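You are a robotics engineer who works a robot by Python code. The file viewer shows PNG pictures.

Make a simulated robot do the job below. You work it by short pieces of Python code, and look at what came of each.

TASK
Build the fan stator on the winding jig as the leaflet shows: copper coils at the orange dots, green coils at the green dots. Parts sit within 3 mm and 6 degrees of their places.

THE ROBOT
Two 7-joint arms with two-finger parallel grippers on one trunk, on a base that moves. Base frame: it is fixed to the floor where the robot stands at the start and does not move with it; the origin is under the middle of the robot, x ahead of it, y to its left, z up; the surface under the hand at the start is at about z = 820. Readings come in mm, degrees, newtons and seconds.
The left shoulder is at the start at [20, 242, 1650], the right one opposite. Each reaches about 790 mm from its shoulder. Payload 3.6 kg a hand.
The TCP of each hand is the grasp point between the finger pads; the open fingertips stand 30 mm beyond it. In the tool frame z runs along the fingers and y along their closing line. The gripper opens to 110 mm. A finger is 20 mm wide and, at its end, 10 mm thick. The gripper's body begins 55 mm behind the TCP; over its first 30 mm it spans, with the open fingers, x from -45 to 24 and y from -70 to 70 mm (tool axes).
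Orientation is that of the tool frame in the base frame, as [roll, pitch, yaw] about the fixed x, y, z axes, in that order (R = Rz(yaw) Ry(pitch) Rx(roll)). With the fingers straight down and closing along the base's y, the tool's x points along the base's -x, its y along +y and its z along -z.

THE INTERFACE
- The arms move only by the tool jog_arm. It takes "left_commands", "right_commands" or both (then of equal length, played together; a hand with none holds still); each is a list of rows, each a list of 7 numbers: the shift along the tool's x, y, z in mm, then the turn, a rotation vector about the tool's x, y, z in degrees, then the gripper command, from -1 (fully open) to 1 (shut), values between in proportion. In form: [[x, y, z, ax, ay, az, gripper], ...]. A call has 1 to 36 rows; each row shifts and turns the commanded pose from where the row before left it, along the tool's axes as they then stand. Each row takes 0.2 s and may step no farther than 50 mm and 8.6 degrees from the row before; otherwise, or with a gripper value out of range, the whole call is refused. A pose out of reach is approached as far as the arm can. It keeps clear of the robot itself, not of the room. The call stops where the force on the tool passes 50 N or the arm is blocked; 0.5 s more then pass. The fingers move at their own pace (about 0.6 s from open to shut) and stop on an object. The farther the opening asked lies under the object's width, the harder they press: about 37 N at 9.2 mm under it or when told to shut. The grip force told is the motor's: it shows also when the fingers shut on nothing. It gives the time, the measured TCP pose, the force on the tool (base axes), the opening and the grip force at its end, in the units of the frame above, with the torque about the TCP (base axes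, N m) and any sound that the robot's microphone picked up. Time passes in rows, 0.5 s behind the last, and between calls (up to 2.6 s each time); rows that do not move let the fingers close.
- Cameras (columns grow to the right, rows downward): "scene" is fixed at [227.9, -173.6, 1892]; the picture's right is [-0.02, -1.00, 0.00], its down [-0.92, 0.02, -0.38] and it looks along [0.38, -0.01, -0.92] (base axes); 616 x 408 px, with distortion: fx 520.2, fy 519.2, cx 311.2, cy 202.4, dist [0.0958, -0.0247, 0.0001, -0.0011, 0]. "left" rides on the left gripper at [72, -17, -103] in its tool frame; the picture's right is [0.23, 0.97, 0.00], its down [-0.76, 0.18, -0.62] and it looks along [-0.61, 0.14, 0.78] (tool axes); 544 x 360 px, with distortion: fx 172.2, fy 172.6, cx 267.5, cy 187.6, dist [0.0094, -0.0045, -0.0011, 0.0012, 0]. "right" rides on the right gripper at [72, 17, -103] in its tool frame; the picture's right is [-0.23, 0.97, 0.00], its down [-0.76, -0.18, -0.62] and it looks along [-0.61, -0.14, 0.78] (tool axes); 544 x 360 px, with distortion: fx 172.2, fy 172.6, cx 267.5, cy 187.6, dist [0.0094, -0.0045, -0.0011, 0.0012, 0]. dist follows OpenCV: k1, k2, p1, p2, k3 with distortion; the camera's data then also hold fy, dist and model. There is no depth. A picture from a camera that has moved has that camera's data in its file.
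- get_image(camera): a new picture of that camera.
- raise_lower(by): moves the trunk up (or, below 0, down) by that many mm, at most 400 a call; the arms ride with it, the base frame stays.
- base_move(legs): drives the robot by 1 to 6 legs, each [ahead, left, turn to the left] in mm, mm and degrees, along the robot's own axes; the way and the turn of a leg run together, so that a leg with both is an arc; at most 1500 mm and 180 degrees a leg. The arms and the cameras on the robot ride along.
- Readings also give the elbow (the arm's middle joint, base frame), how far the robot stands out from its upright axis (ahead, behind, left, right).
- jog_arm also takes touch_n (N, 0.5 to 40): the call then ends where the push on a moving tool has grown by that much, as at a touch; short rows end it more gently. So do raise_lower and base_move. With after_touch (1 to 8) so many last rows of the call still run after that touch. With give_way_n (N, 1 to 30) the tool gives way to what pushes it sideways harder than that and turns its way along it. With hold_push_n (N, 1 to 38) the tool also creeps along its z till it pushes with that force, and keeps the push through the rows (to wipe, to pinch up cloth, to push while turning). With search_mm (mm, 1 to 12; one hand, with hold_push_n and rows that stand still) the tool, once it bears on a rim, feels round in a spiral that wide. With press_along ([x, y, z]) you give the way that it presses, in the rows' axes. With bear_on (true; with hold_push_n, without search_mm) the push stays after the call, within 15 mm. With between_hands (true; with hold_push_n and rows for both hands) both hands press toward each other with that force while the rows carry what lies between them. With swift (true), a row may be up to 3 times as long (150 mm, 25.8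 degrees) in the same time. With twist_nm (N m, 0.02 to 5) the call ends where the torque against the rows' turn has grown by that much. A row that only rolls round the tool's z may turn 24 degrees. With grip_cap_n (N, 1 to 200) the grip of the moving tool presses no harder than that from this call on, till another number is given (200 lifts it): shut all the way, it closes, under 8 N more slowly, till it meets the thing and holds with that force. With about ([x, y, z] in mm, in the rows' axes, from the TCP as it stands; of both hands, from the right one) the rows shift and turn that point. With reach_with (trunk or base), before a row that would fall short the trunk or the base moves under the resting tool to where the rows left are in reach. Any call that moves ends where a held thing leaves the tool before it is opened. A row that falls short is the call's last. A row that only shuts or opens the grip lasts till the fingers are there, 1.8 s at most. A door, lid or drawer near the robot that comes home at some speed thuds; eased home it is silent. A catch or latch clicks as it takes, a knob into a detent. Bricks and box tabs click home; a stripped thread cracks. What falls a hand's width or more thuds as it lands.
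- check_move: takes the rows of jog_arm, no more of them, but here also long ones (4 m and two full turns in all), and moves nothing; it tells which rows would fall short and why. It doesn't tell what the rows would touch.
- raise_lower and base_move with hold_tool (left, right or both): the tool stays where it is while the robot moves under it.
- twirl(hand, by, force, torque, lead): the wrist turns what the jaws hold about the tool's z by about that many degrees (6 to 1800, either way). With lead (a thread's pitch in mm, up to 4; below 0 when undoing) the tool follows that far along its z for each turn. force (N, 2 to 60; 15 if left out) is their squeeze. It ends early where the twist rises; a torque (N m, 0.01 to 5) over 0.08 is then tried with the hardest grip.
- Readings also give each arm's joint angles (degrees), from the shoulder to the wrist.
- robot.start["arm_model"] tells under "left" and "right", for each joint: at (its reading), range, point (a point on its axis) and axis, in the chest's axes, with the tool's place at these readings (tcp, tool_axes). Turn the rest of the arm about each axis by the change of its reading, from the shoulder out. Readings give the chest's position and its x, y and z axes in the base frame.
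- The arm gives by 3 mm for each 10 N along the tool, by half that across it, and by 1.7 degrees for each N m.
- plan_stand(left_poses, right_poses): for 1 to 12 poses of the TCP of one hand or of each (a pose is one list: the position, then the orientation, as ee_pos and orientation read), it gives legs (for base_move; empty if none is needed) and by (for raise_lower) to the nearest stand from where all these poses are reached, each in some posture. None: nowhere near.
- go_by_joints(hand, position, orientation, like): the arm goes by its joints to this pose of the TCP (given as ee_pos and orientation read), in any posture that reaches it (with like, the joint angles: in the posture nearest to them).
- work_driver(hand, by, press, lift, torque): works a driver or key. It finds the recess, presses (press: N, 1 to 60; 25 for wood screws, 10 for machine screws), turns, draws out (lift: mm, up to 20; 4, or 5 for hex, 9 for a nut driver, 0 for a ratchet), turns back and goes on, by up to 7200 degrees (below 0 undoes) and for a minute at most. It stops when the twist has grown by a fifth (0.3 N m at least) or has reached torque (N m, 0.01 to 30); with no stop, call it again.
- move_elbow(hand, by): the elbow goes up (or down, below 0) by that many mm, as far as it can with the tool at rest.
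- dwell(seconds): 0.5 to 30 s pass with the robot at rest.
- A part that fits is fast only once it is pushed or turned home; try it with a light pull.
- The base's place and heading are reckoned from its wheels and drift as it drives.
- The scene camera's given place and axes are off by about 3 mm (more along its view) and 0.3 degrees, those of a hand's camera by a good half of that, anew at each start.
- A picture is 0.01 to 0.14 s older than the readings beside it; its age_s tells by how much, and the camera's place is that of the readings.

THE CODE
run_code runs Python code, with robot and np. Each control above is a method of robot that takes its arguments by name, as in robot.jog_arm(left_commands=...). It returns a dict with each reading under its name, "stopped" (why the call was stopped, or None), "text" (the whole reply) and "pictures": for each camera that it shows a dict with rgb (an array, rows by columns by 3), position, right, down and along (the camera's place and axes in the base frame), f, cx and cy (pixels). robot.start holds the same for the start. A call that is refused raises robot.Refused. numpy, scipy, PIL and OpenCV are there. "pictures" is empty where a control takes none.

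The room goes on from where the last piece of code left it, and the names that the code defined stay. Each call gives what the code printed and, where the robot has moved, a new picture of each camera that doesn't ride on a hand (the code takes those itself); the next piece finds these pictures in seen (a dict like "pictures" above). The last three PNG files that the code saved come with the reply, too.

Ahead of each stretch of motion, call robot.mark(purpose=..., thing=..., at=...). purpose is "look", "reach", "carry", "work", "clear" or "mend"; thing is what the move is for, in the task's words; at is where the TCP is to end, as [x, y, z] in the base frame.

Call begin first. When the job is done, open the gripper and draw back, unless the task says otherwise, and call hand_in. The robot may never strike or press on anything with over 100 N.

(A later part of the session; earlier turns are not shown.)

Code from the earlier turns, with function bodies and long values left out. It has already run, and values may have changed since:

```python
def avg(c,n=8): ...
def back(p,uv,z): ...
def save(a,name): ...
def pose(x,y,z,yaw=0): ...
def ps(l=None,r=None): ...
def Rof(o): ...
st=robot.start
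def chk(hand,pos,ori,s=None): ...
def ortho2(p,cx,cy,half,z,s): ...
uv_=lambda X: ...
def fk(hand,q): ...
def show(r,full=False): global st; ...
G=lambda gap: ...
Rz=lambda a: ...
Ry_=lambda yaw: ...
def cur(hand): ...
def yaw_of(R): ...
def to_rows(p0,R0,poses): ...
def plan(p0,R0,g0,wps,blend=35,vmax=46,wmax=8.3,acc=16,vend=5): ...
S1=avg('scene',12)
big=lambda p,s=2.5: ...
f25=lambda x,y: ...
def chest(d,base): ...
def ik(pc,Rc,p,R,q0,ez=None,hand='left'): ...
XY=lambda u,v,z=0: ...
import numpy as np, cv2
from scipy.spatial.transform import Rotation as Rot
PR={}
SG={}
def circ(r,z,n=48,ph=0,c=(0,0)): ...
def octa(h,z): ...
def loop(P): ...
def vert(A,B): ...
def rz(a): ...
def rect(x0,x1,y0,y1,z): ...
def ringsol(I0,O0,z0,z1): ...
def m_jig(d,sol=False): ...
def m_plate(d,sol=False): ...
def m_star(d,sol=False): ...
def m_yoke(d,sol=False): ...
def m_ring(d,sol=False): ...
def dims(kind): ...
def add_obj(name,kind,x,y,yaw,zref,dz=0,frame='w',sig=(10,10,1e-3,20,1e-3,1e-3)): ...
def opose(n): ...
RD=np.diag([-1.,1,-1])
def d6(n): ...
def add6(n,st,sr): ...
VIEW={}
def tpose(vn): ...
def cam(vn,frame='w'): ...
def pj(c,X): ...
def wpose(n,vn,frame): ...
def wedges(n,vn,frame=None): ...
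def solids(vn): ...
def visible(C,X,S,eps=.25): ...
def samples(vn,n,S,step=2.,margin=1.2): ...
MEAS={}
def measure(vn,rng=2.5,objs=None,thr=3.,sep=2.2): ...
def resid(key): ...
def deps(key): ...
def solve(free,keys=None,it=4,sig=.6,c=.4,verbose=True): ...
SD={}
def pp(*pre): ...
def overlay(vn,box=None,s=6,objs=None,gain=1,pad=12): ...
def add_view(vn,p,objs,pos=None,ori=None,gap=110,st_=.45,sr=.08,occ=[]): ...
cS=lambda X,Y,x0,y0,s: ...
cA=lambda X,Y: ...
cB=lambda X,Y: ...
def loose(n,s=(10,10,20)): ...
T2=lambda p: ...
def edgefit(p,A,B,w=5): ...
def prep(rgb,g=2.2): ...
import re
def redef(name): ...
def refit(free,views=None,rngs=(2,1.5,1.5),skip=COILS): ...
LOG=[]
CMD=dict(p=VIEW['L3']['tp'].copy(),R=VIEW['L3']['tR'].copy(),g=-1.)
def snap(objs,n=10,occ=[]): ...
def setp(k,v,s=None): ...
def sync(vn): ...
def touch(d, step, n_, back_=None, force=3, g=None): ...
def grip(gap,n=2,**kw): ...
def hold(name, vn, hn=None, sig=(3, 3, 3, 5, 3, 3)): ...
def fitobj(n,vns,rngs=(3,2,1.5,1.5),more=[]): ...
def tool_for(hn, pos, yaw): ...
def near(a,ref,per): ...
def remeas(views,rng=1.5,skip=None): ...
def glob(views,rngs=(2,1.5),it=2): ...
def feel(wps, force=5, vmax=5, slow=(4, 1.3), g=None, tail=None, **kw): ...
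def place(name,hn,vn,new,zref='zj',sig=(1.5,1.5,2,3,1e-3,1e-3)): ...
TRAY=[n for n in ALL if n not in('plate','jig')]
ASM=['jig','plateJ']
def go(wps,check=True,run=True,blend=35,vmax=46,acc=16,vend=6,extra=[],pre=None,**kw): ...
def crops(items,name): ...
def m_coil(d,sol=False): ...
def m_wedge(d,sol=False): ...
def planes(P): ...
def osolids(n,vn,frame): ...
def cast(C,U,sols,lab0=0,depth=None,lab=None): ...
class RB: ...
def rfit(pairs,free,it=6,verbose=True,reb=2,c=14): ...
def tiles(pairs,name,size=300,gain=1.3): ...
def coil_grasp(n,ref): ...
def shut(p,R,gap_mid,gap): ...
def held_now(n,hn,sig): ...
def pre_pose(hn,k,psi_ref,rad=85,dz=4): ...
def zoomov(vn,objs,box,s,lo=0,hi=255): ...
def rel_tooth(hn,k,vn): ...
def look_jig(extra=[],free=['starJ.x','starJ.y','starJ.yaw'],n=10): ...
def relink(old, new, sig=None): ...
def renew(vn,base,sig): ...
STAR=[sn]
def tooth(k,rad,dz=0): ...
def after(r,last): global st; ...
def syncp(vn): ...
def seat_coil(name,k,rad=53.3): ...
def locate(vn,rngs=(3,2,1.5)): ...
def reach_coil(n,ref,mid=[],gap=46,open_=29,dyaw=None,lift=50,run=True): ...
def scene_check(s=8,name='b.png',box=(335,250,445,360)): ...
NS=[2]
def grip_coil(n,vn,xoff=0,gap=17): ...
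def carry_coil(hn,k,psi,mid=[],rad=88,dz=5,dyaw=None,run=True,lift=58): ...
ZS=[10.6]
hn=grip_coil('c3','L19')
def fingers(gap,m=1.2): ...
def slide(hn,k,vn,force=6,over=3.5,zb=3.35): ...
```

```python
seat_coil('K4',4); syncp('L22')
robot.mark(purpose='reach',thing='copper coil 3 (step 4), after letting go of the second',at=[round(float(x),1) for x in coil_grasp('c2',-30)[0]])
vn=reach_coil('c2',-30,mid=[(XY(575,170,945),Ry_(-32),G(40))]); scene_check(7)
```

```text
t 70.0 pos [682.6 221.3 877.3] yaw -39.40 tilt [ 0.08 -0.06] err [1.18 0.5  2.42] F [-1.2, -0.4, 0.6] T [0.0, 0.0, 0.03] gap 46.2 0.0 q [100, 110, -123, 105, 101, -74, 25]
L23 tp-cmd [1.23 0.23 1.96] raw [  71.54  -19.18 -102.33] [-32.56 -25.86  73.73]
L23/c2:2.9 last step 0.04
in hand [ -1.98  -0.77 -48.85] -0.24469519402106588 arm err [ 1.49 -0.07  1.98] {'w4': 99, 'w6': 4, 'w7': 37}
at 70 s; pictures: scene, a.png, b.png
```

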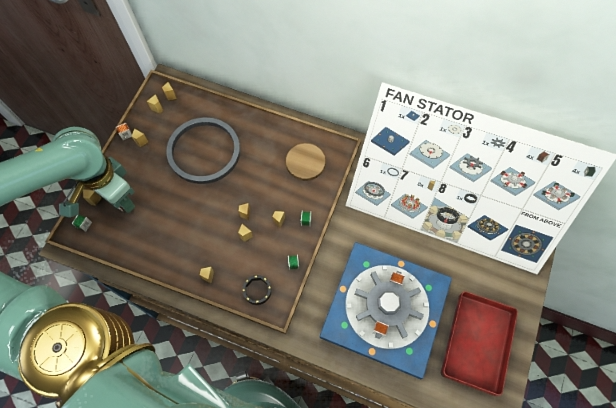

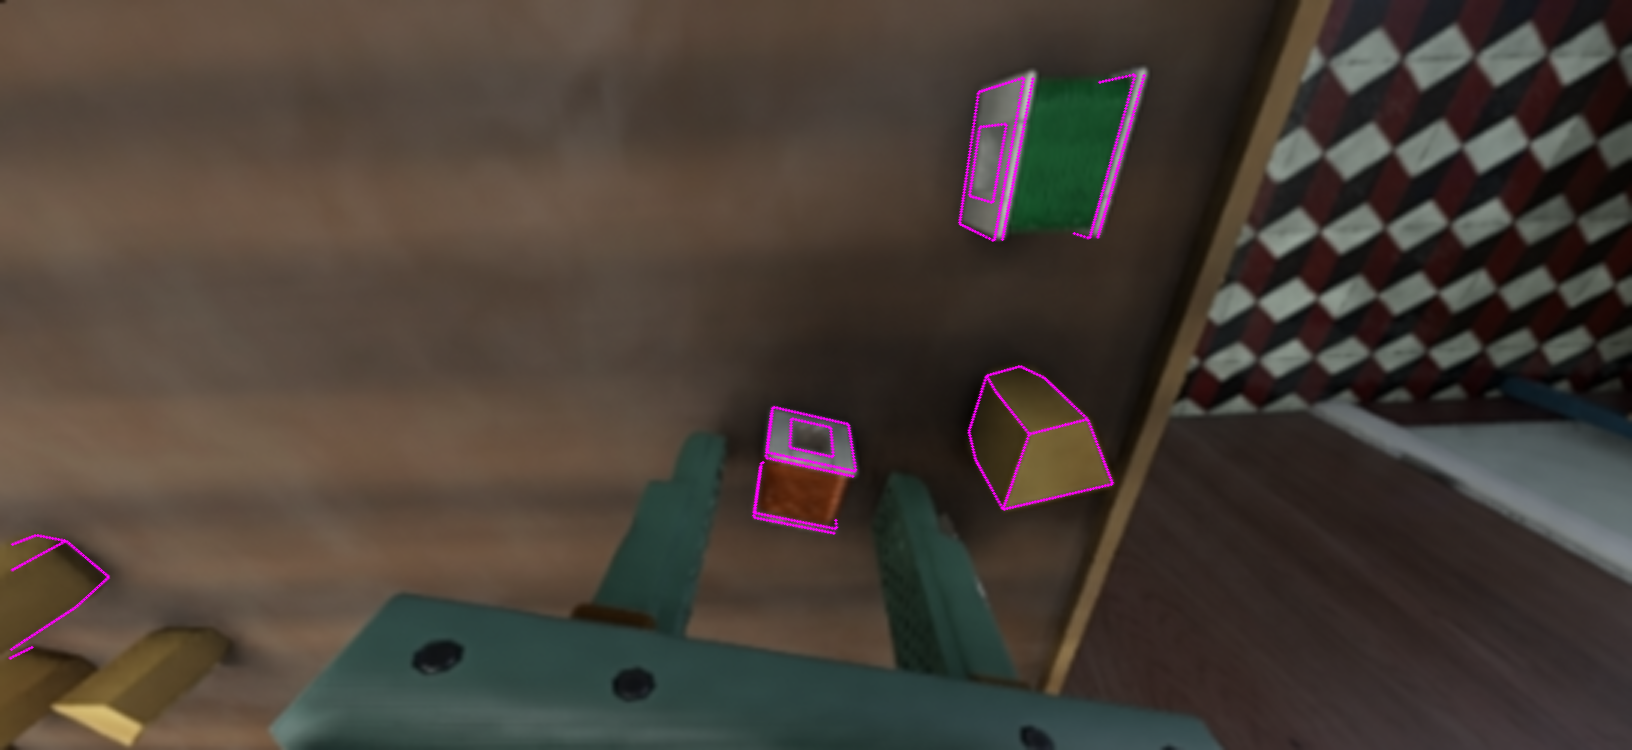

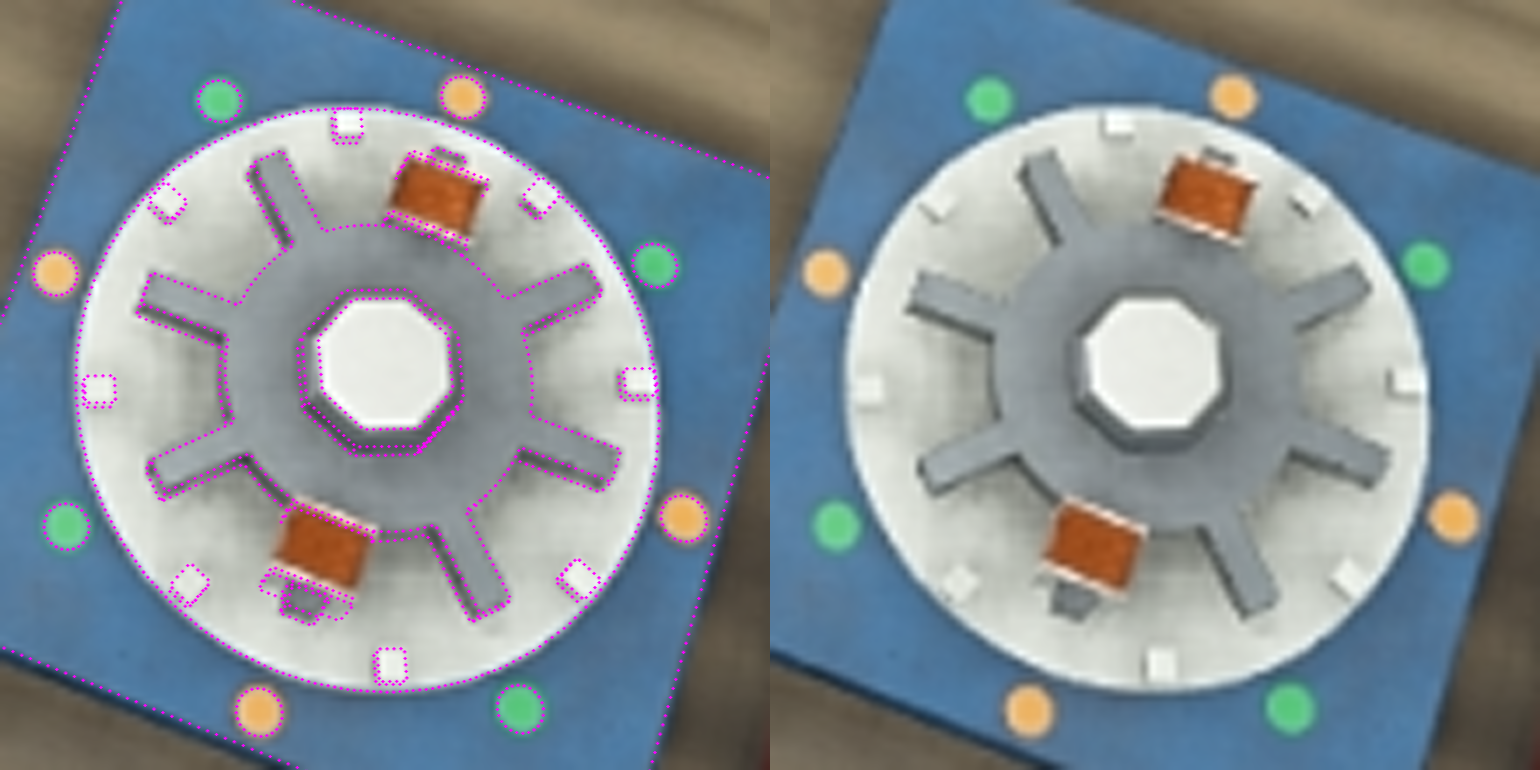

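```python
def shut(p,R,gap_mid,gap,gap2=None):
    p=np.array(p,float); pl=[(p,R,G(gap_mid))]+([(p,R,G(gap2))] if gap2 else [])+[(p,R,G(gap))]
    r=robot.jog_arm(left_commands=to_rows(CMD['p'],CMD['R'],pl)); after(r,pl[-1]); return r
def grip_coil(n,vn,xoff=0,gap=17):
    syncp(vn); pg,Rg=coil_grasp(n,yaw_of(CMD['R'])); pg=pg+Rg@RD@[xoff,0,0]
    if abs(pg[2]-CMD['p'][2])<1.5: pg[2]=CMD['p'][2]
    r=shut(pg,Rg,38,gap,gap2=31)
    TRAY.remove(n); v2=snap(TRAY+ASM,n=12); locate(v2); hn=hold(n,v2,sig=(1,.25,.4,.5,.4,.5)); t=opose(hn)[0]
    setp(hn+'.y',0); setp(hn+'.yaw',near(0,PR[hn+'.yaw'],180)); VIEW[v2]['objs'].append(hn); rfit([(v2,hn)],[hn+'.x',hn+'.z'],it=5,verbose=False); print('prior',t); pp(hn+'.'); syncp(v2)
    assert 20<st['left_finger_gap']<26
    return hn
def mk(purpose,thing,at): robot.mark(purpose=purpose,thing=thing,at=[round(float(x),1) for x in at])
hn=grip_coil('c2','L23')
mk('carry','copper coil onto the tooth at the right orange dot',pre_pose(hn,-2,-113,53.4,0)[0])
vn=carry_coil(hn,-2,-113,mid=[(XY(575,170,948),Ry_(-72),None)])
```

```text
t 71.5 pos [680.8 220.2 874.1] yaw -39.40 tilt [ 0.01 -0.14] err [-0.19 -1.11 -0.78] F [-0.9, -0.2, 0.2] T [0.0, 0.01, -0.01] gap 23.1 22.6 q [100, 110, -123, 106, 100, -73, 25]
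L24 tp-cmd [ 0.32 -0.77 -0.21] raw [  71.59  -17.73 -104.39] [-32.56 -25.83  73.62]
prior [ -0.95   0.94 -46.69]
c2H. x=-0.24(0.18) y=0.00(0.00) z=-47.18(0.28) yaw=0.00(0.00) rx=0.00(0.00) ry=0.00(0.00)
t 76.5 pos [ 401.6 -414.2  897.9] yaw -112.70 tilt [-0.18  0.08] err [-0.4   0.82 -1.8 ] F [0.1, -0.1, -0.3] T [0.02, -0.02, 0.03] gap 23.1 22.8 q [86, -5, -102, 63, 112, -90, 29]
L25 tp-cmd [ 0.74  0.39 -1.32] raw [  72.03  -16.3  -104.24] [-32.48 -25.88  73.79]
starJL25. x=436.98(0.08) y=-333.89(0.08) z=11.14(0.16) yaw=-23.28(0.08)
arm err [ 1.05  0.02 -0.8 ] rel (array([87.6 ,  0.7 ,  3.85]), np.float64(0.54733168684389)) {'jig': 372, 'plateJ': 235, 'starJL25': 224}
at 77 s; pictures: scene, a.png
```

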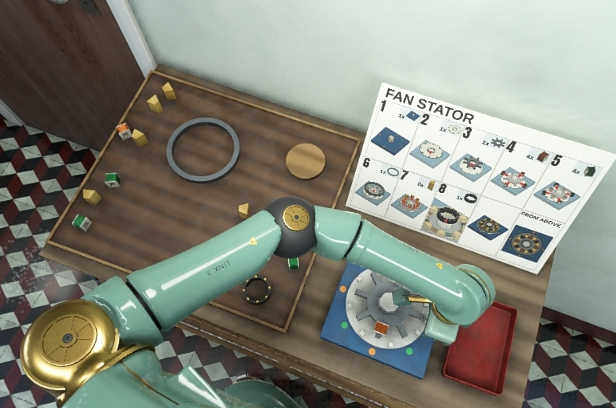

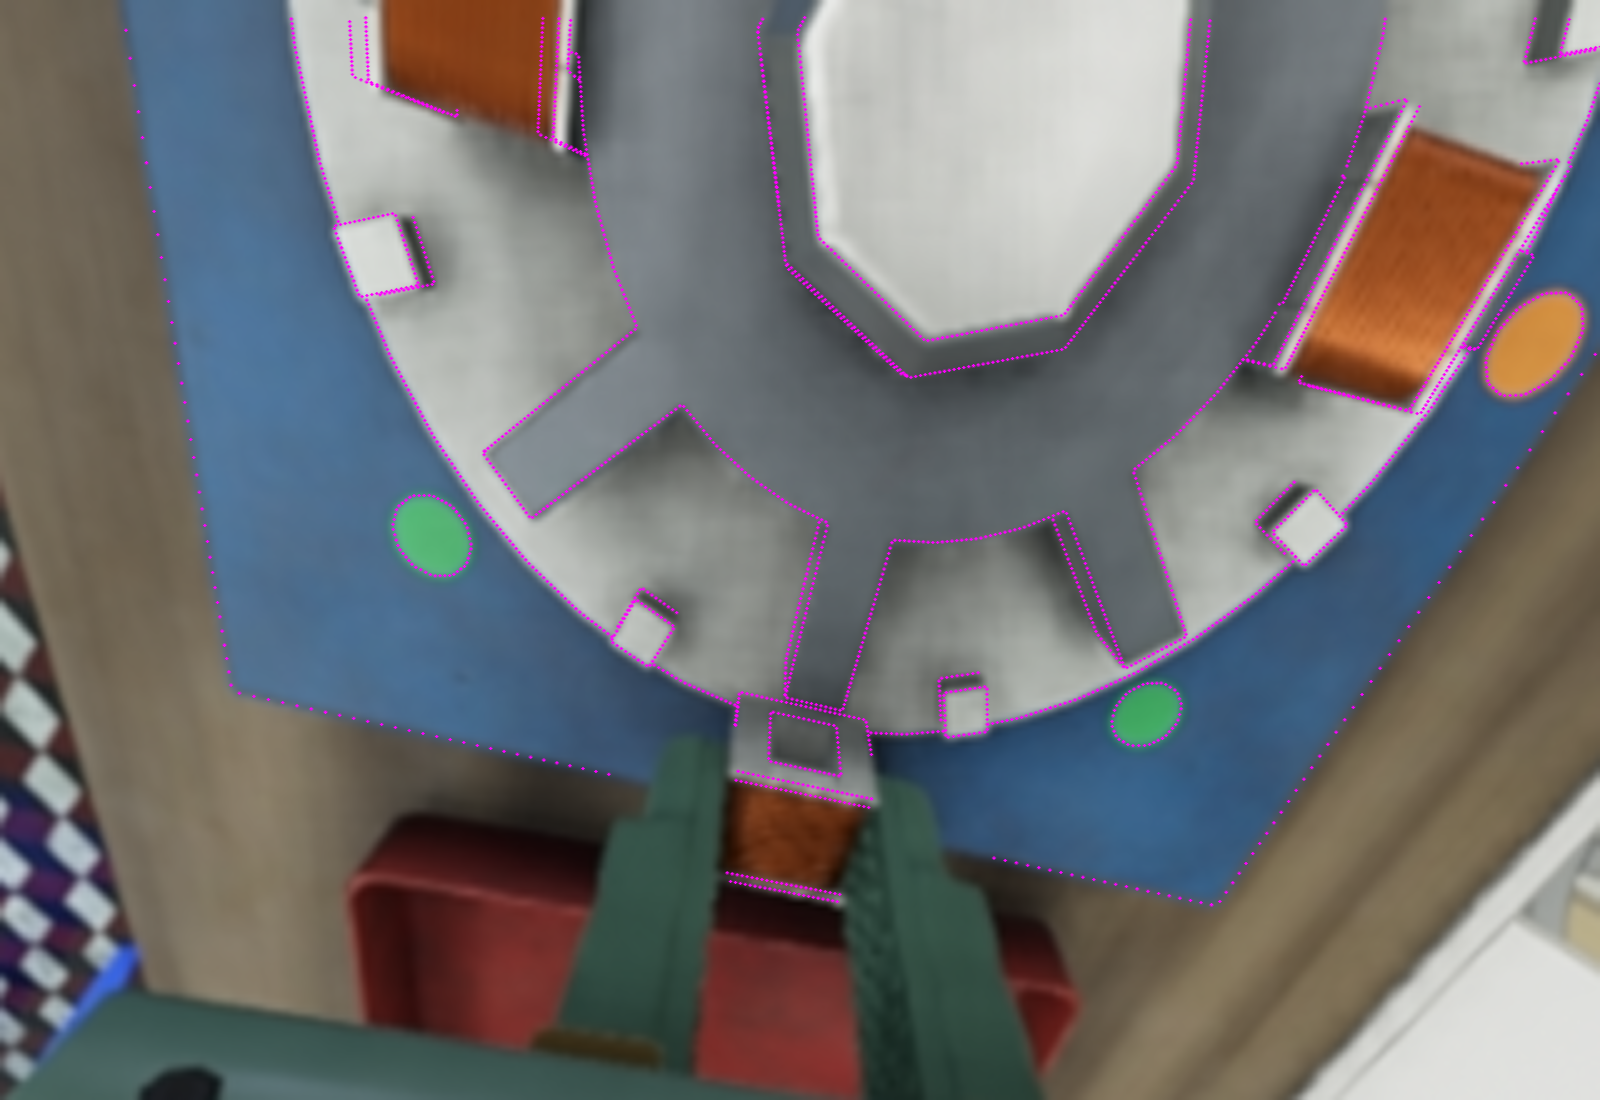

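```python
def coil_report(names,vns):
    rfit([(v,n) for v in vns for n in names if n in VIEW[v]['objs']],[n+'.' for n in names],it=6,verbose=False)
    for n in names:
        k=int(n[1:]); X,_=opose(n); T,th=tooth(k,0); print(n,rz(-th)@(X-T),'z above jig %.2f'%PR[n+'.z'],'dyaw %.2f'%near(PR[n+'.yaw']-th,0,180),'sd',[round(SD.get(n+'.'+a,0),2) for a in 'xyz'])
coil_report(['K0','K4'],['L25'])
vn=slide(hn,-2,'L25',over=3)
```

```text
K0 [53.43 -0.37 -2.06] z above jig 2.07 dyaw -0.12 sd [np.float64(0.04), np.float64(0.02), np.float64(0.07)]
K4 [53.39  0.65 -2.24] z above jig 1.89 dyaw 1.57 sd [np.float64(0.04), np.float64(0.04), np.float64(0.15)]
t 79.7 pos [ 415.  -380.5  894.6] yaw -113.20 tilt [ 0.14 -0.17] err [-2.05 -0.27  0.33] F [-2.1, -2.7, -0.9] T [-0.15, 0.07, 0.06] gap 23.1 22.9 q [86, 2, -103, 75, 110, -88, 32]
L26 tp-cmd [-0.59 -1.16  0.78] raw [  71.43  -15.32 -104.18] [-32.45 -25.87  73.86]
starJL26. x=437.17(0.06) y=-333.38(0.05) z=11.07(0.11) yaw=-23.22(0.05)
rel (array([52.03,  0.24, -0.39]), np.float64(0.001652174543238516))
at 80 s; pictures: scene, a.png
```

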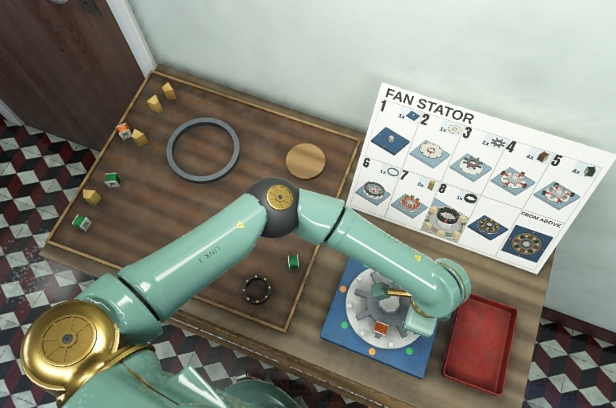

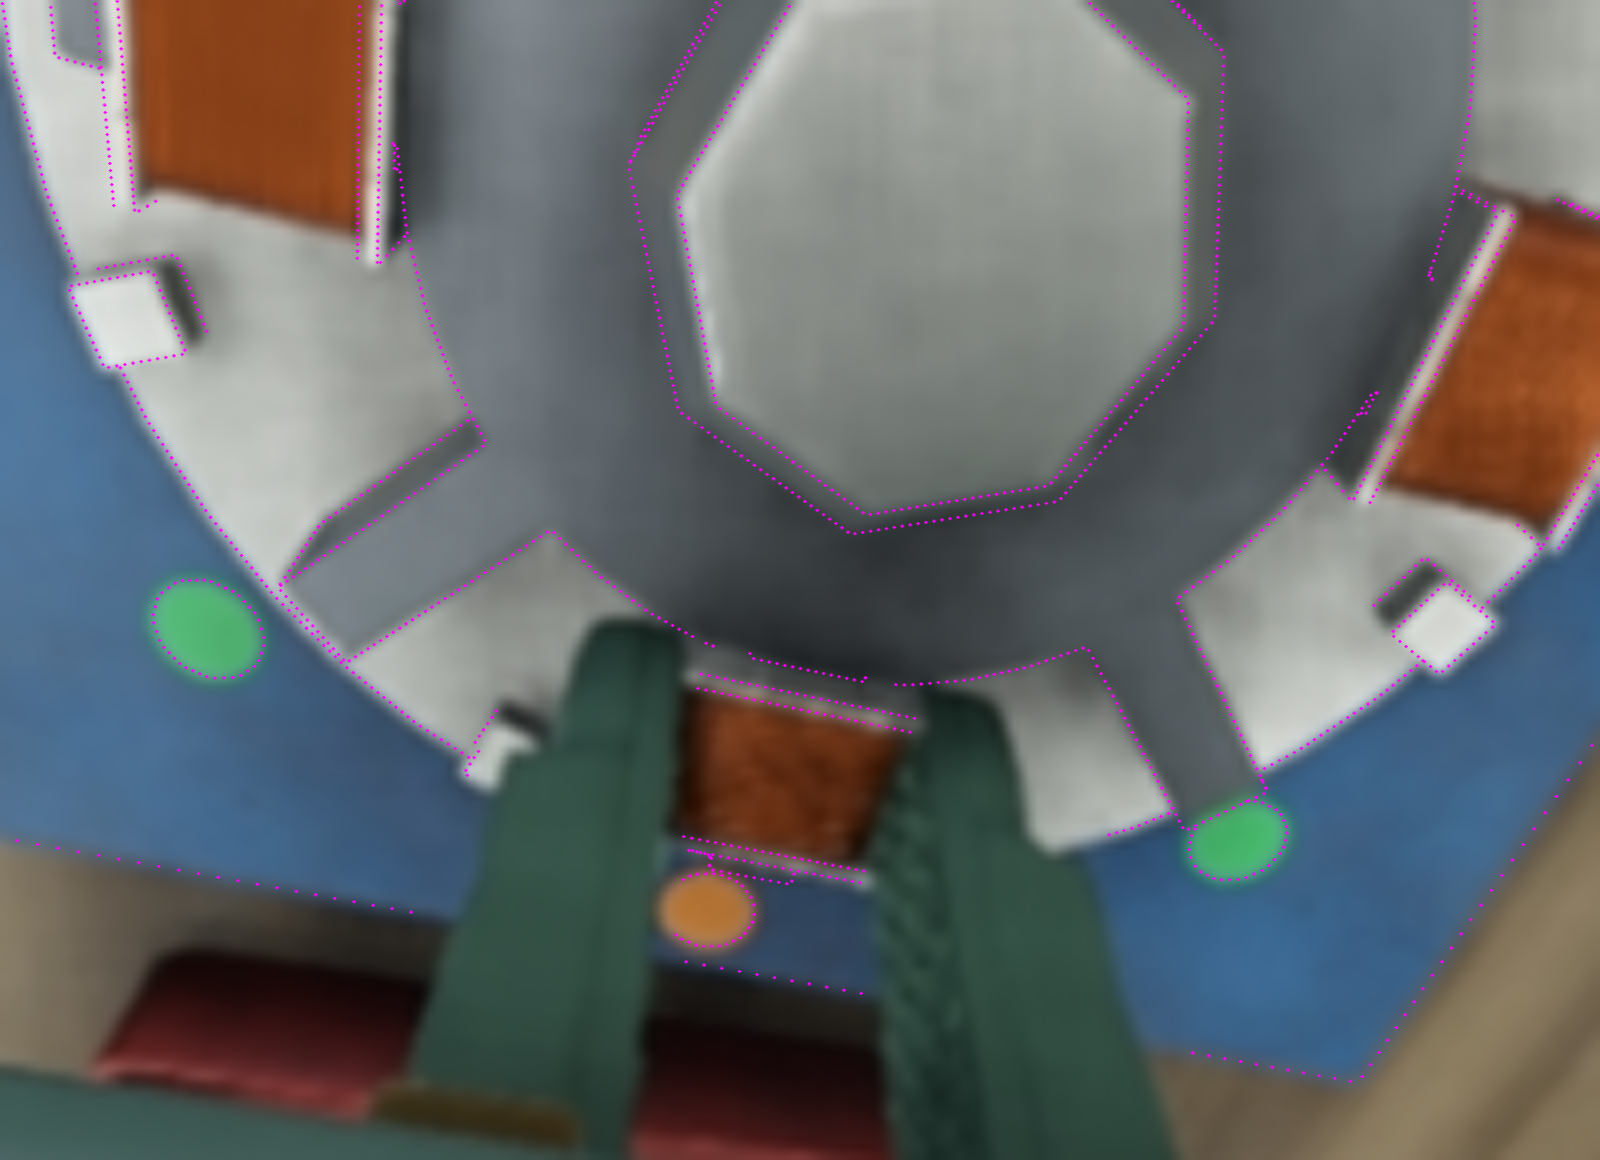

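```python
seat_coil('K-2',-2,52.8); syncp('L26')
mk('reach','copper coil 4 (step 4), after letting go of the third',coil_grasp('c1',-150)[0])
vn=reach_coil('c1',-150,mid=[(XY(610,170,945),Ry_(-136),G(38))],gap=44); scene_check(7)
```

```text
t 84.8 pos [861.2 231.3 874.4] yaw -155.90 tilt [0.09 0.04] err [ 1.9   1.5  -0.48] F [0.0, -0.3, -0.2] T [0.02, -0.03, 0.02] gap 43.9 0.0 q [77, 76, -105, 46, 133, -74, -126]
L27 tp-cmd [ 2.02 -0.43 -1.18] raw [  70.56  -15.29 -101.88] [-32.6  -25.73  73.81]
L27/c1:2.1 last step 0.03
in hand [  2.77  -2.5  -45.59] 1.0903878633522481 arm err [ 3.28 -1.27 -1.27] {'w1': 68, 'w2': 110, 'yoke': 76}
at 85 s; pictures: scene, a.png, b.png
```

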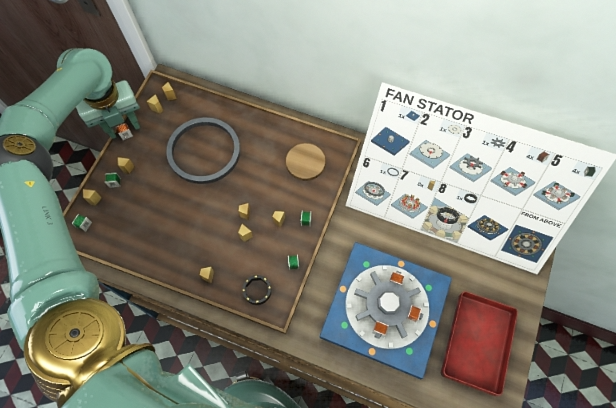

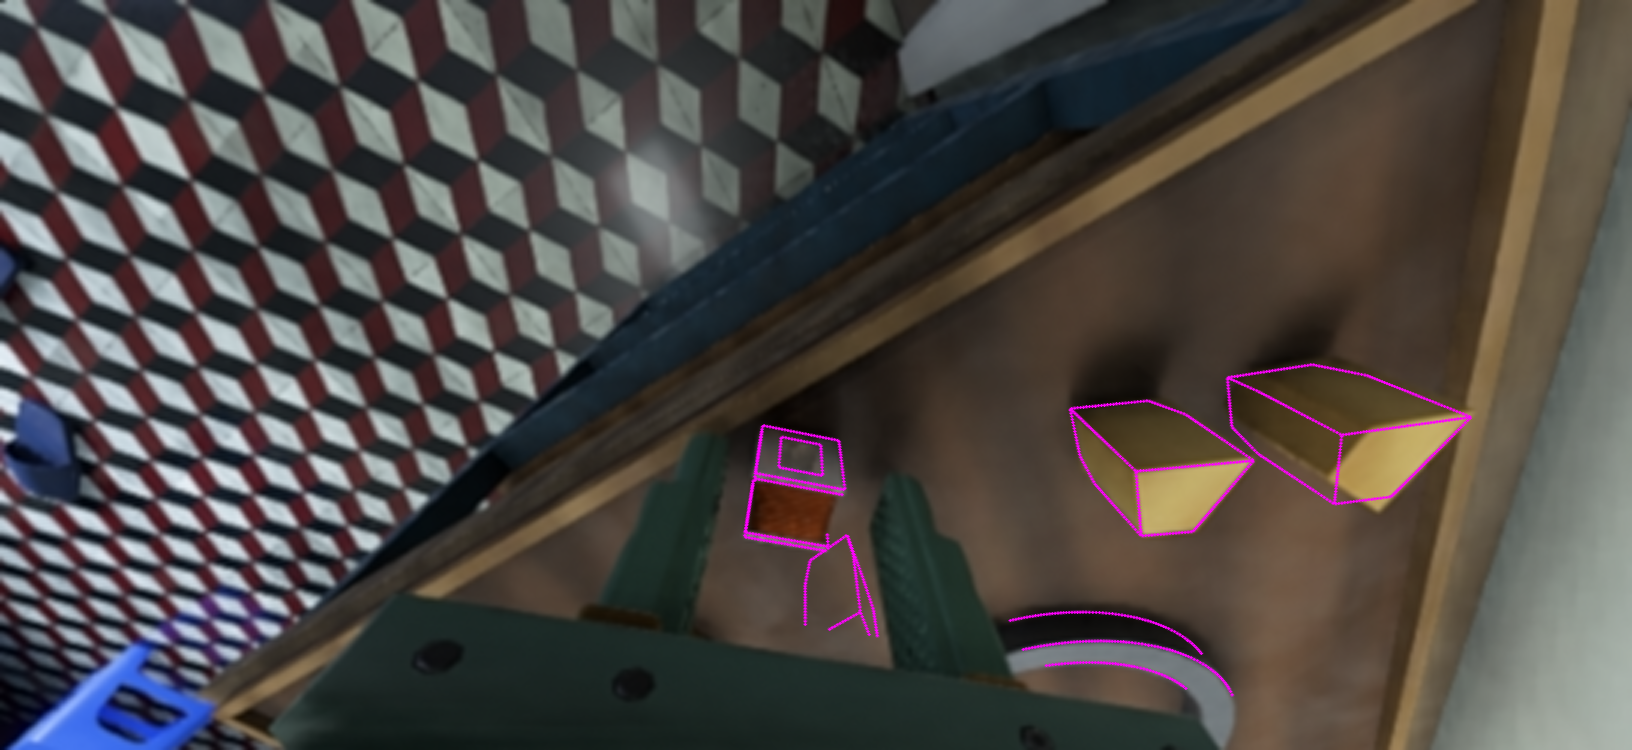

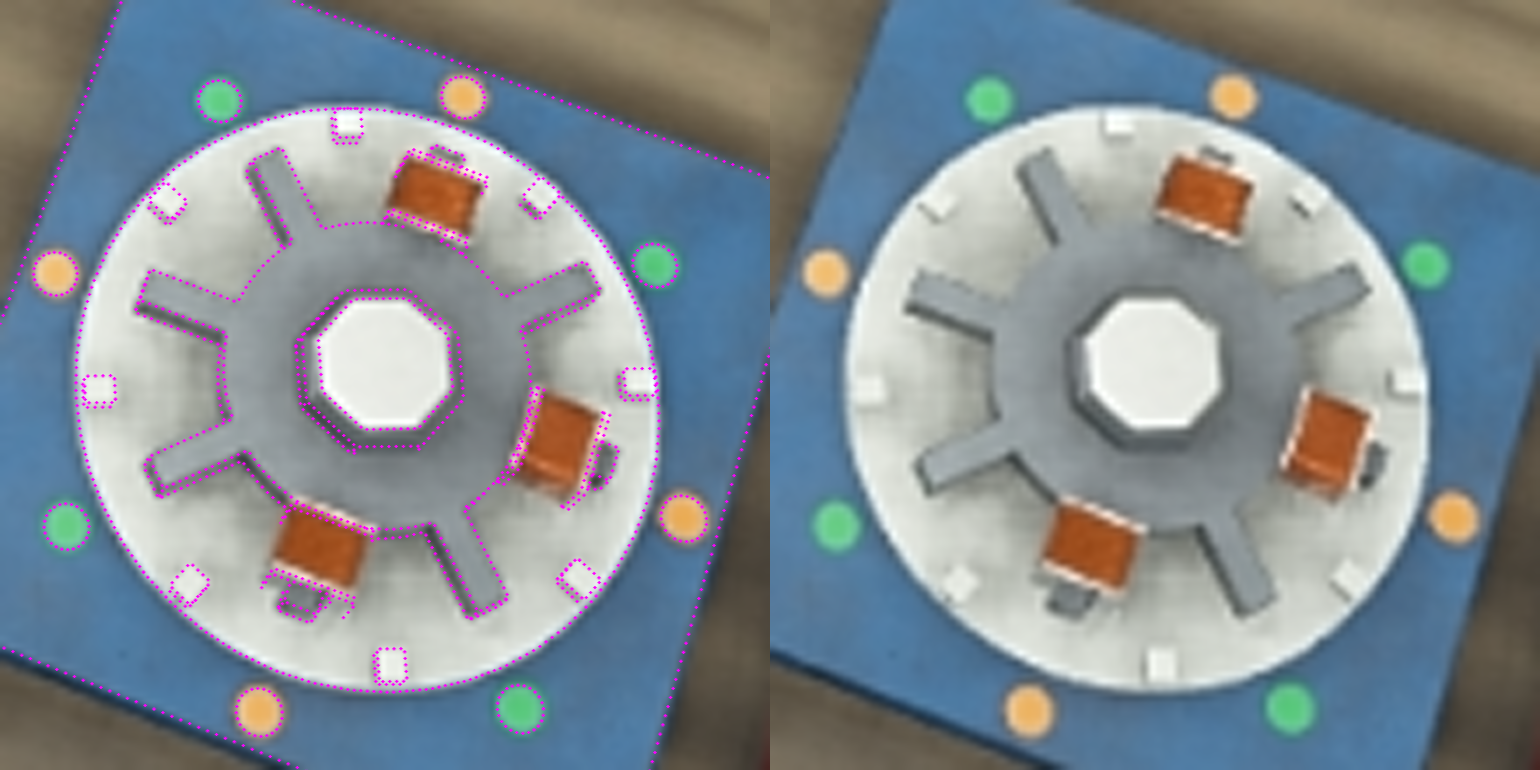

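```python
print(st['text'])
crops([(S1,(70,85,180,215),7,1.2),(VIEW['S%d'%NS[0]]['p'],(70,85,180,215),7,1.2)],'a.png')
print(opose('w3')[0],back(cam('S1'),[[125,163]],850))
pg,Rg=coil_grasp('c1',-150); p0=tpose('L26')[0]; d=(p0-pg)[:2]; d/=np.linalg.norm(d)
pl=plan(p0,Ry_(-113.2),G(29),[(p0+[0,0,50],None,G(29)),(XY(610,170,945),Ry_(-136),G(38)),(pg+[*(22*d),62],Rg,G(44)),(pg+[0,0,35],Rg,G(44)),(pg,Rg,None)],blend=[25,80,40,12],vend=4)
for p,R,g in pl[-9:]: print(p,round(yaw_of(R),1),(R@RD).T@(opose('w3')[0]+[0,0,41]-p))
```

```text
time: 84.8
left_ee_pos: [861.2, 231.3, 874.4]
left_orientation: [180.0, -0.1, 24.1]
left_wrist_force: [0.0, -0.3, -0.2]
left_wrist_torque: [0.02, -0.03, 0.02]
left_finger_gap: 43.9
left_grasp_force: 0.0
left_joint angles: [76.9, 76.4, -104.9, 45.5, 132.7, -74.2, -125.6]
left_elbow: [597.0, 246.2, 1184.4]
right_ee_pos: [-7.3, -335.0, 609.3]
right_orientation: [180.0, 0.0, 134.7]
right_wrist_force: [0.0, -0.4, 0.4]
right_wrist_torque: [0.0, -0.01, -0.03]
right_finger_gap: 109.9
right_grasp_force: 0.0
right_joint angles: [-29.8, 17.8, -6.4, 98.2, 31.4, -70.5, 29.3]
right_elbow: [-194.7, -191.6, 968.2]
left joints allow a turn about the tool's z of: [40.0, -300.0]
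trunk travel left (down, up): [-343.0, 420.0]
robot x, y, heading: [108.8, -22.6, -45.3]
stands out: [411.0, 298.0, 812.0, 396.0]
chest position: [136.5, -51.4, 1227.7]
chest axes: [[0.6995, -0.7056, -0.1133], [0.7101, 0.7041, -0.0002], [0.0799, -0.0804, 0.9936]]
[835.38 193.63 828.  ] [[773.76 217.99 850.  ]]
[712.28  34.41 941.88] -143.2 [-193.94  -53.78  -72.88]
[739.84  70.91 940.85] -145.6 [-148.18  -47.24  -71.85]
[767.4  107.4  939.82] -148.0 [-103.37  -37.02  -70.82]
[794.96 143.9  938.8 ] -150.3 [-59.74 -23.2  -69.79]
[822.52 180.39 937.77] -152.7 [-17.5   -5.86 -68.76]
[849.14 215.87 928.68] -154.8 [ 21.93  14.25 -59.67]
[859.24 229.75 898.75] -154.8 [ 36.98  22.5  -29.74]
[859.24 229.76 878.86] -154.8 [36.99 22.51 -9.86]
[859.24 229.76 874.88] -154.8 [36.99 22.51 -5.88]
at 85 s; pictures: a.png
```

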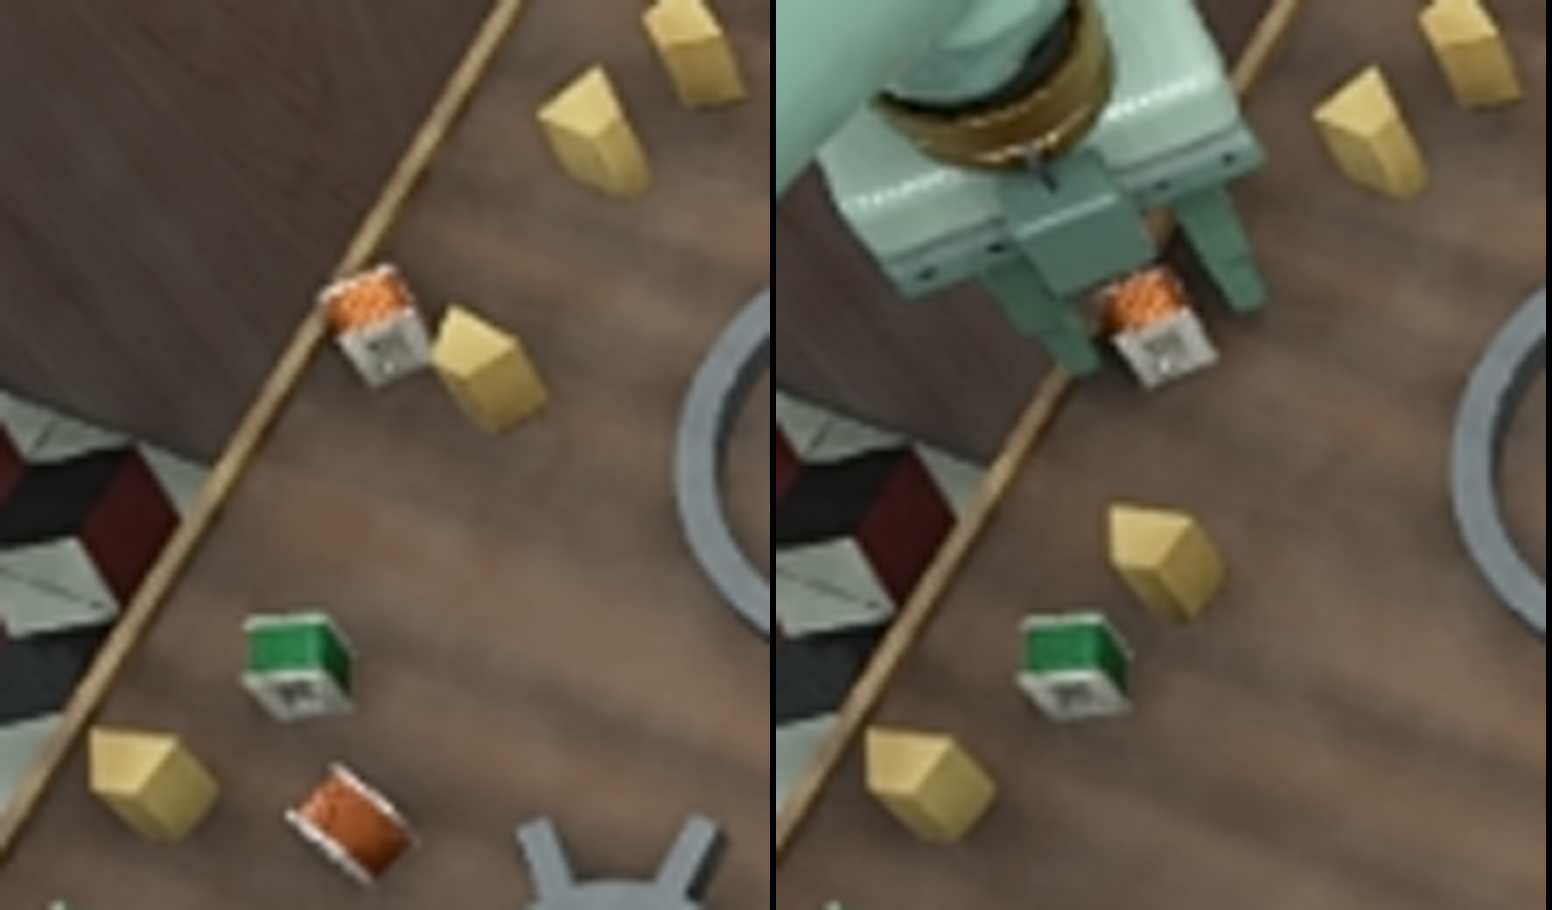

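```python
def shoulder(s=None):
    s=s or st; return np.array(s['chest position'])+np.array(s['chest axes']).T@[19.5,241.8,0.2]
def swivel(S,Wr,E):
    a=(Wr-S)/np.linalg.norm(Wr-S); e=(E-S)-a*((E-S)@a); l=np.cross([0,0,1],a); l/=np.linalg.norm(l); up=np.cross(a,l); return np.degrees(np.arctan2(e@up,e@l)),np.linalg.norm(e)
S=shoulder(); print(S,st['chest axes'])
for tcp,E in [((465.4,-227.3,994),(616.5,5.1,1268.7)),((774.7,-175,920),(630.9,62,1195.7)),((436,-335,927),(568,-90,1195)),((438,-334,877),(559,-87,1163)),((615,142,918),(480,373,1218)),((615,143,864),(503,358,1212)),((571,-7,873),(600,245,1202)),((512,-365,898),(559,-94,1178)),((861,231,874),(597,246,1184))]:
    print(tcp,np.round(swivel(S,np.array(tcp)+[0,0,190.],np.array(E,float)),1))
sn='S%d'%NS[0]
X=back(cam('S1'),[cS(1148-776,535,70,85,7)],869)[0]; print(X)
add_obj('w3b','wedge',X[0],X[1],-15,'zt'); TRAY[TRAY.index('w3')]='w3b'; VIEW[sn]['objs'].append('w3b'); VIEW['L27']['objs'].remove('w3'); MEAS.pop(('L27','w3'),None)
B=rfit([(sn,'w3b')],['w3b.'],it=8); pp('w3b.'); rfit([('S1','w4')],['w4.yaw'],it=1); rfit([('S1','w1'),('L27','w1'),('L27','w2')],['w1.','w2.'],it=8); pp('w1.','w2.')
tiles([(sn,'w3b'),('S1','w4'),('L27','w1'),('L27','w2')],'a.png',size=370)
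```

```text
[ 321.86  105.08 1225.64] [[0.6995, -0.7056, -0.1133], [0.7101, 0.7041, -0.0002], [0.0799, -0.0804, 0.9936]]
(465.4, -227.3, 994) [ 16.1 240.3]
(774.7, -175, 920) [ 14.  129.8]
(436, -335, 927) [  8.5 191.4]
(438, -334, 877) [  7.  181.5]
(615, 142, 918) [ 14.4 254.1]
(615, 143, 864) [ 22.6 246.5]
(571, -7, 873) [ 18.3 254.6]
(512, -365, 898) [ 10.  147.4]
(861, 231, 874) [30.6 86.7]
[768.92 216.27 869.  ]
S5/w3b:2.2 last step 0.01
w3b. x=767.57(0.17) y=217.71(0.20) yaw=-9.88(0.88)
S1/w4:3.3 last step 0.11
S1/w1:6.0 L27/w1:5.8 L27/w2:1.6 last step 0.02
w1. x=958.09(0.04) y=134.60(0.03) yaw=47.97(0.23)
w2. x=924.38(0.03) y=162.01(0.03) yaw=44.60(0.16)
at 85 s; pictures: a.png
```

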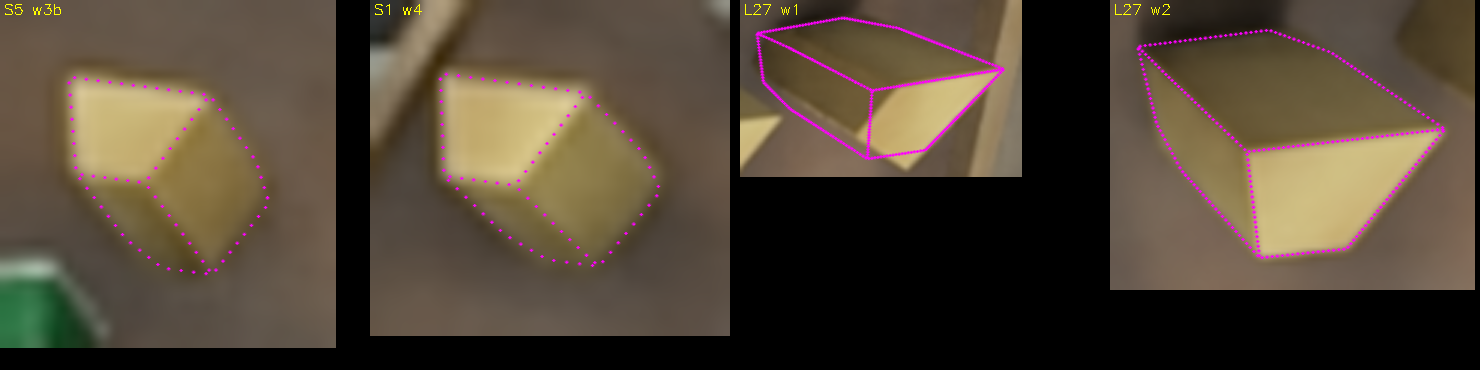

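```python
best=None
for y0 in (-45,-15,15,75,105,135,165,-75,-105,-135,-165):
    setp('w1.yaw',y0,30); PR['w1.x'],PR['w1.y']=958,134.5; SG['w1.x']=(958,5);SG['w1.y']=(134.5,5)
    for rng in(4,3,2):
        for v in('L27','S1'): measure(v,rng,['w1'])
        solve(['w1.'],[('L27','w1'),('S1','w1')],it=3,c=rng/4,verbose=False)
    e=RB('L27','w1').res().std()
    if best is None or e<best[0]: best=(e,[PR['w1.'+k] for k in('x','y','yaw')])
print(best)
for k,v in zip(('x','y','yaw'),best[1]): setp('w1.'+k,v)
rfit([('S1','w1'),('L27','w1')],['w1.'],it=6); pp('w1.'); remeas(['L27','S1']); tiles([('L27','w1'),('S1','w1')],'b.png',size=400)
mk('reach','copper coil 4 (step 4)',coil_grasp('c1',-150)[0])
r=robot.move_elbow(hand='left',by=-45); after(r,(CMD['p'],CMD['R'],CMD['g'])); print(swivel(shoulder(),cur('left')[0]+[0,0,190],np.array(st['left_elbow'])))
vn=snap(TRAY+ASM); locate(vn); loose('c1',(2,2,3)); rfit([(vn,'c1')],['c1.'],it=4); print(wpose('c1',vn,'t')[0])
hn=grip_coil('c1',vn)
```

```text
(np.float64(3.0747847704418967), [np.float64(958.179205358115), np.float64(135.23956965306067), np.float64(-60.710644099909985)])
S1/w1:3.0 L27/w1:3.0 last step 0.01
w1. x=958.10(0.03) y=135.27(0.03) yaw=-60.85(0.15)
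t 86.5 pos [861.8 230.7 873.6] yaw -155.90 tilt [0.09 0.04] err [ 2.5   0.9  -1.28] F [0.5, 0.8, -0.2] T [-0.02, -0.03, 0.01] gap 43.9 0.0 q [37, 72, -39, 45, 110, -89, -119]
(np.float64(-0.053345454891563934), np.float64(91.11382373475854))
L28 tp-cmd [ 2.44 -1.26 -1.11] raw [  69.95  -14.91 -103.68] [-32.48 -25.71  73.89]
L28/c1:2.5 last step 0.03
[  2.92  -2.09 -45.02]
t 87.9 pos [858.6 231.8 876.4] yaw -154.50 tilt [0.05 0.13] err [-0.67  2.01  1.52] F [1.1, -0.5, -0.6] T [-0.01, 0.04, 0.03] gap 23.0 21.9 q [36, 74, -39, 47, 111, -88, -116]
L29 tp-cmd [-0.49  0.44  1.11] raw [  70.92  -15.85 -102.45] [-32.58 -25.81  73.81]
prior [  0.32  -0.38 -48.08]
c1H. x=-0.02(0.22) y=0.00(0.00) z=-48.33(0.31) yaw=-180.00(0.00) rx=0.00(0.00) ry=0.00(0.00)
at 88 s; pictures: scene, b.png
```

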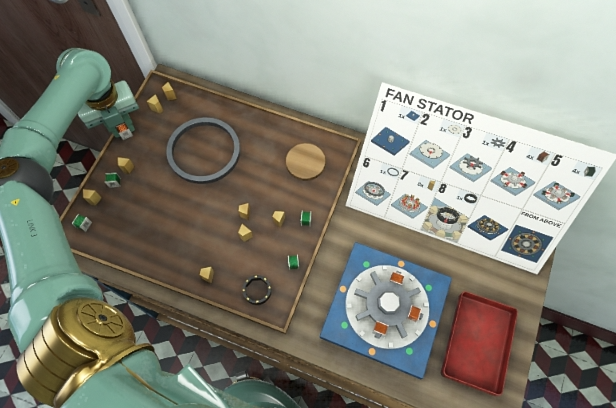

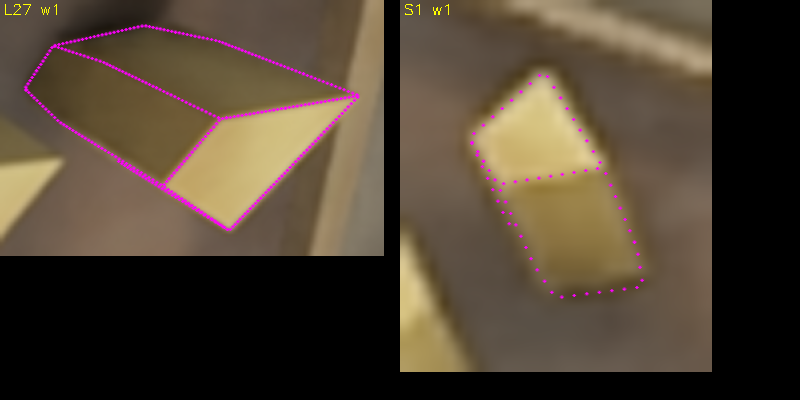

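```python
def after(r,last):
    global st
    st=r; p,R=cur('left'); odd=[l[:90] for l in r['text'].split('\n') if not re.match(r'(time|left_|right_|trunk travel|robot x|stands out|chest |left joints allow)',l)]
    if 'out of reach' in r['text']: CMD.update(p=p,R=R,g=last[2])
    elif r['stopped']: CMD.update(p=p,R=last[1] if Rot.from_matrix(R.T@last[1]).magnitude()<.02 else R,g=last[2])
    else: CMD.update(p=last[0].copy(),R=last[1],g=last[2])
    LOG.append((r['time'],last[0],p))
    print('t',r['time'],'pos',p,'yaw %.2f'%yaw_of(R),'tilt',R[:2,2]*57.3,'err',p-last[0],'F',r['left_wrist_force'],'T',r['left_wrist_torque'],'gap',r['left_finger_gap'],r['left_grasp_force'],'q',np.round(r['left_joint angles']).astype(int).tolist(),'sw %.0f'%swivel(shoulder(r),p-190*R[:,2],np.array(r['left_elbow']))[0],*odd)
mk('carry','copper coil onto the tooth at the left orange dot',pre_pose(hn,2,-113,53.4,0)[0])
vn=carry_coil(hn,2,-113,mid=[(XY(620,240,968),Ry_(-134),None)],lift=72)
```

```text
t 91.9 pos [ 467.9 -249.6  900.8] yaw -113.30 tilt [ 0.1  -0.26] err [-3.97  2.92 -0.32] F [-0.4, 0.1, -1.1] T [0.02, 0.02, -0.02] gap 22.9 22.4 q [57, 27, -68, 107, 101, -126, 46] sw -29
L30 tp-cmd [-2.79  2.26 -0.16] raw [  71.72  -16.31 -103.51] [-32.72 -25.79  73.68]
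starJL30. x=437.03(0.27) y=-333.31(0.24) z=10.58(0.25) yaw=-23.21(0.30)
arm err [-1.97  2.51  0.54] rel (array([89.32,  2.34,  6.03]), np.float64(-0.045572883252219754)) {'jig': 192, 'plateJ': 55, 'starJL30': 44}
at 92 s; pictures: scene, a.png
```

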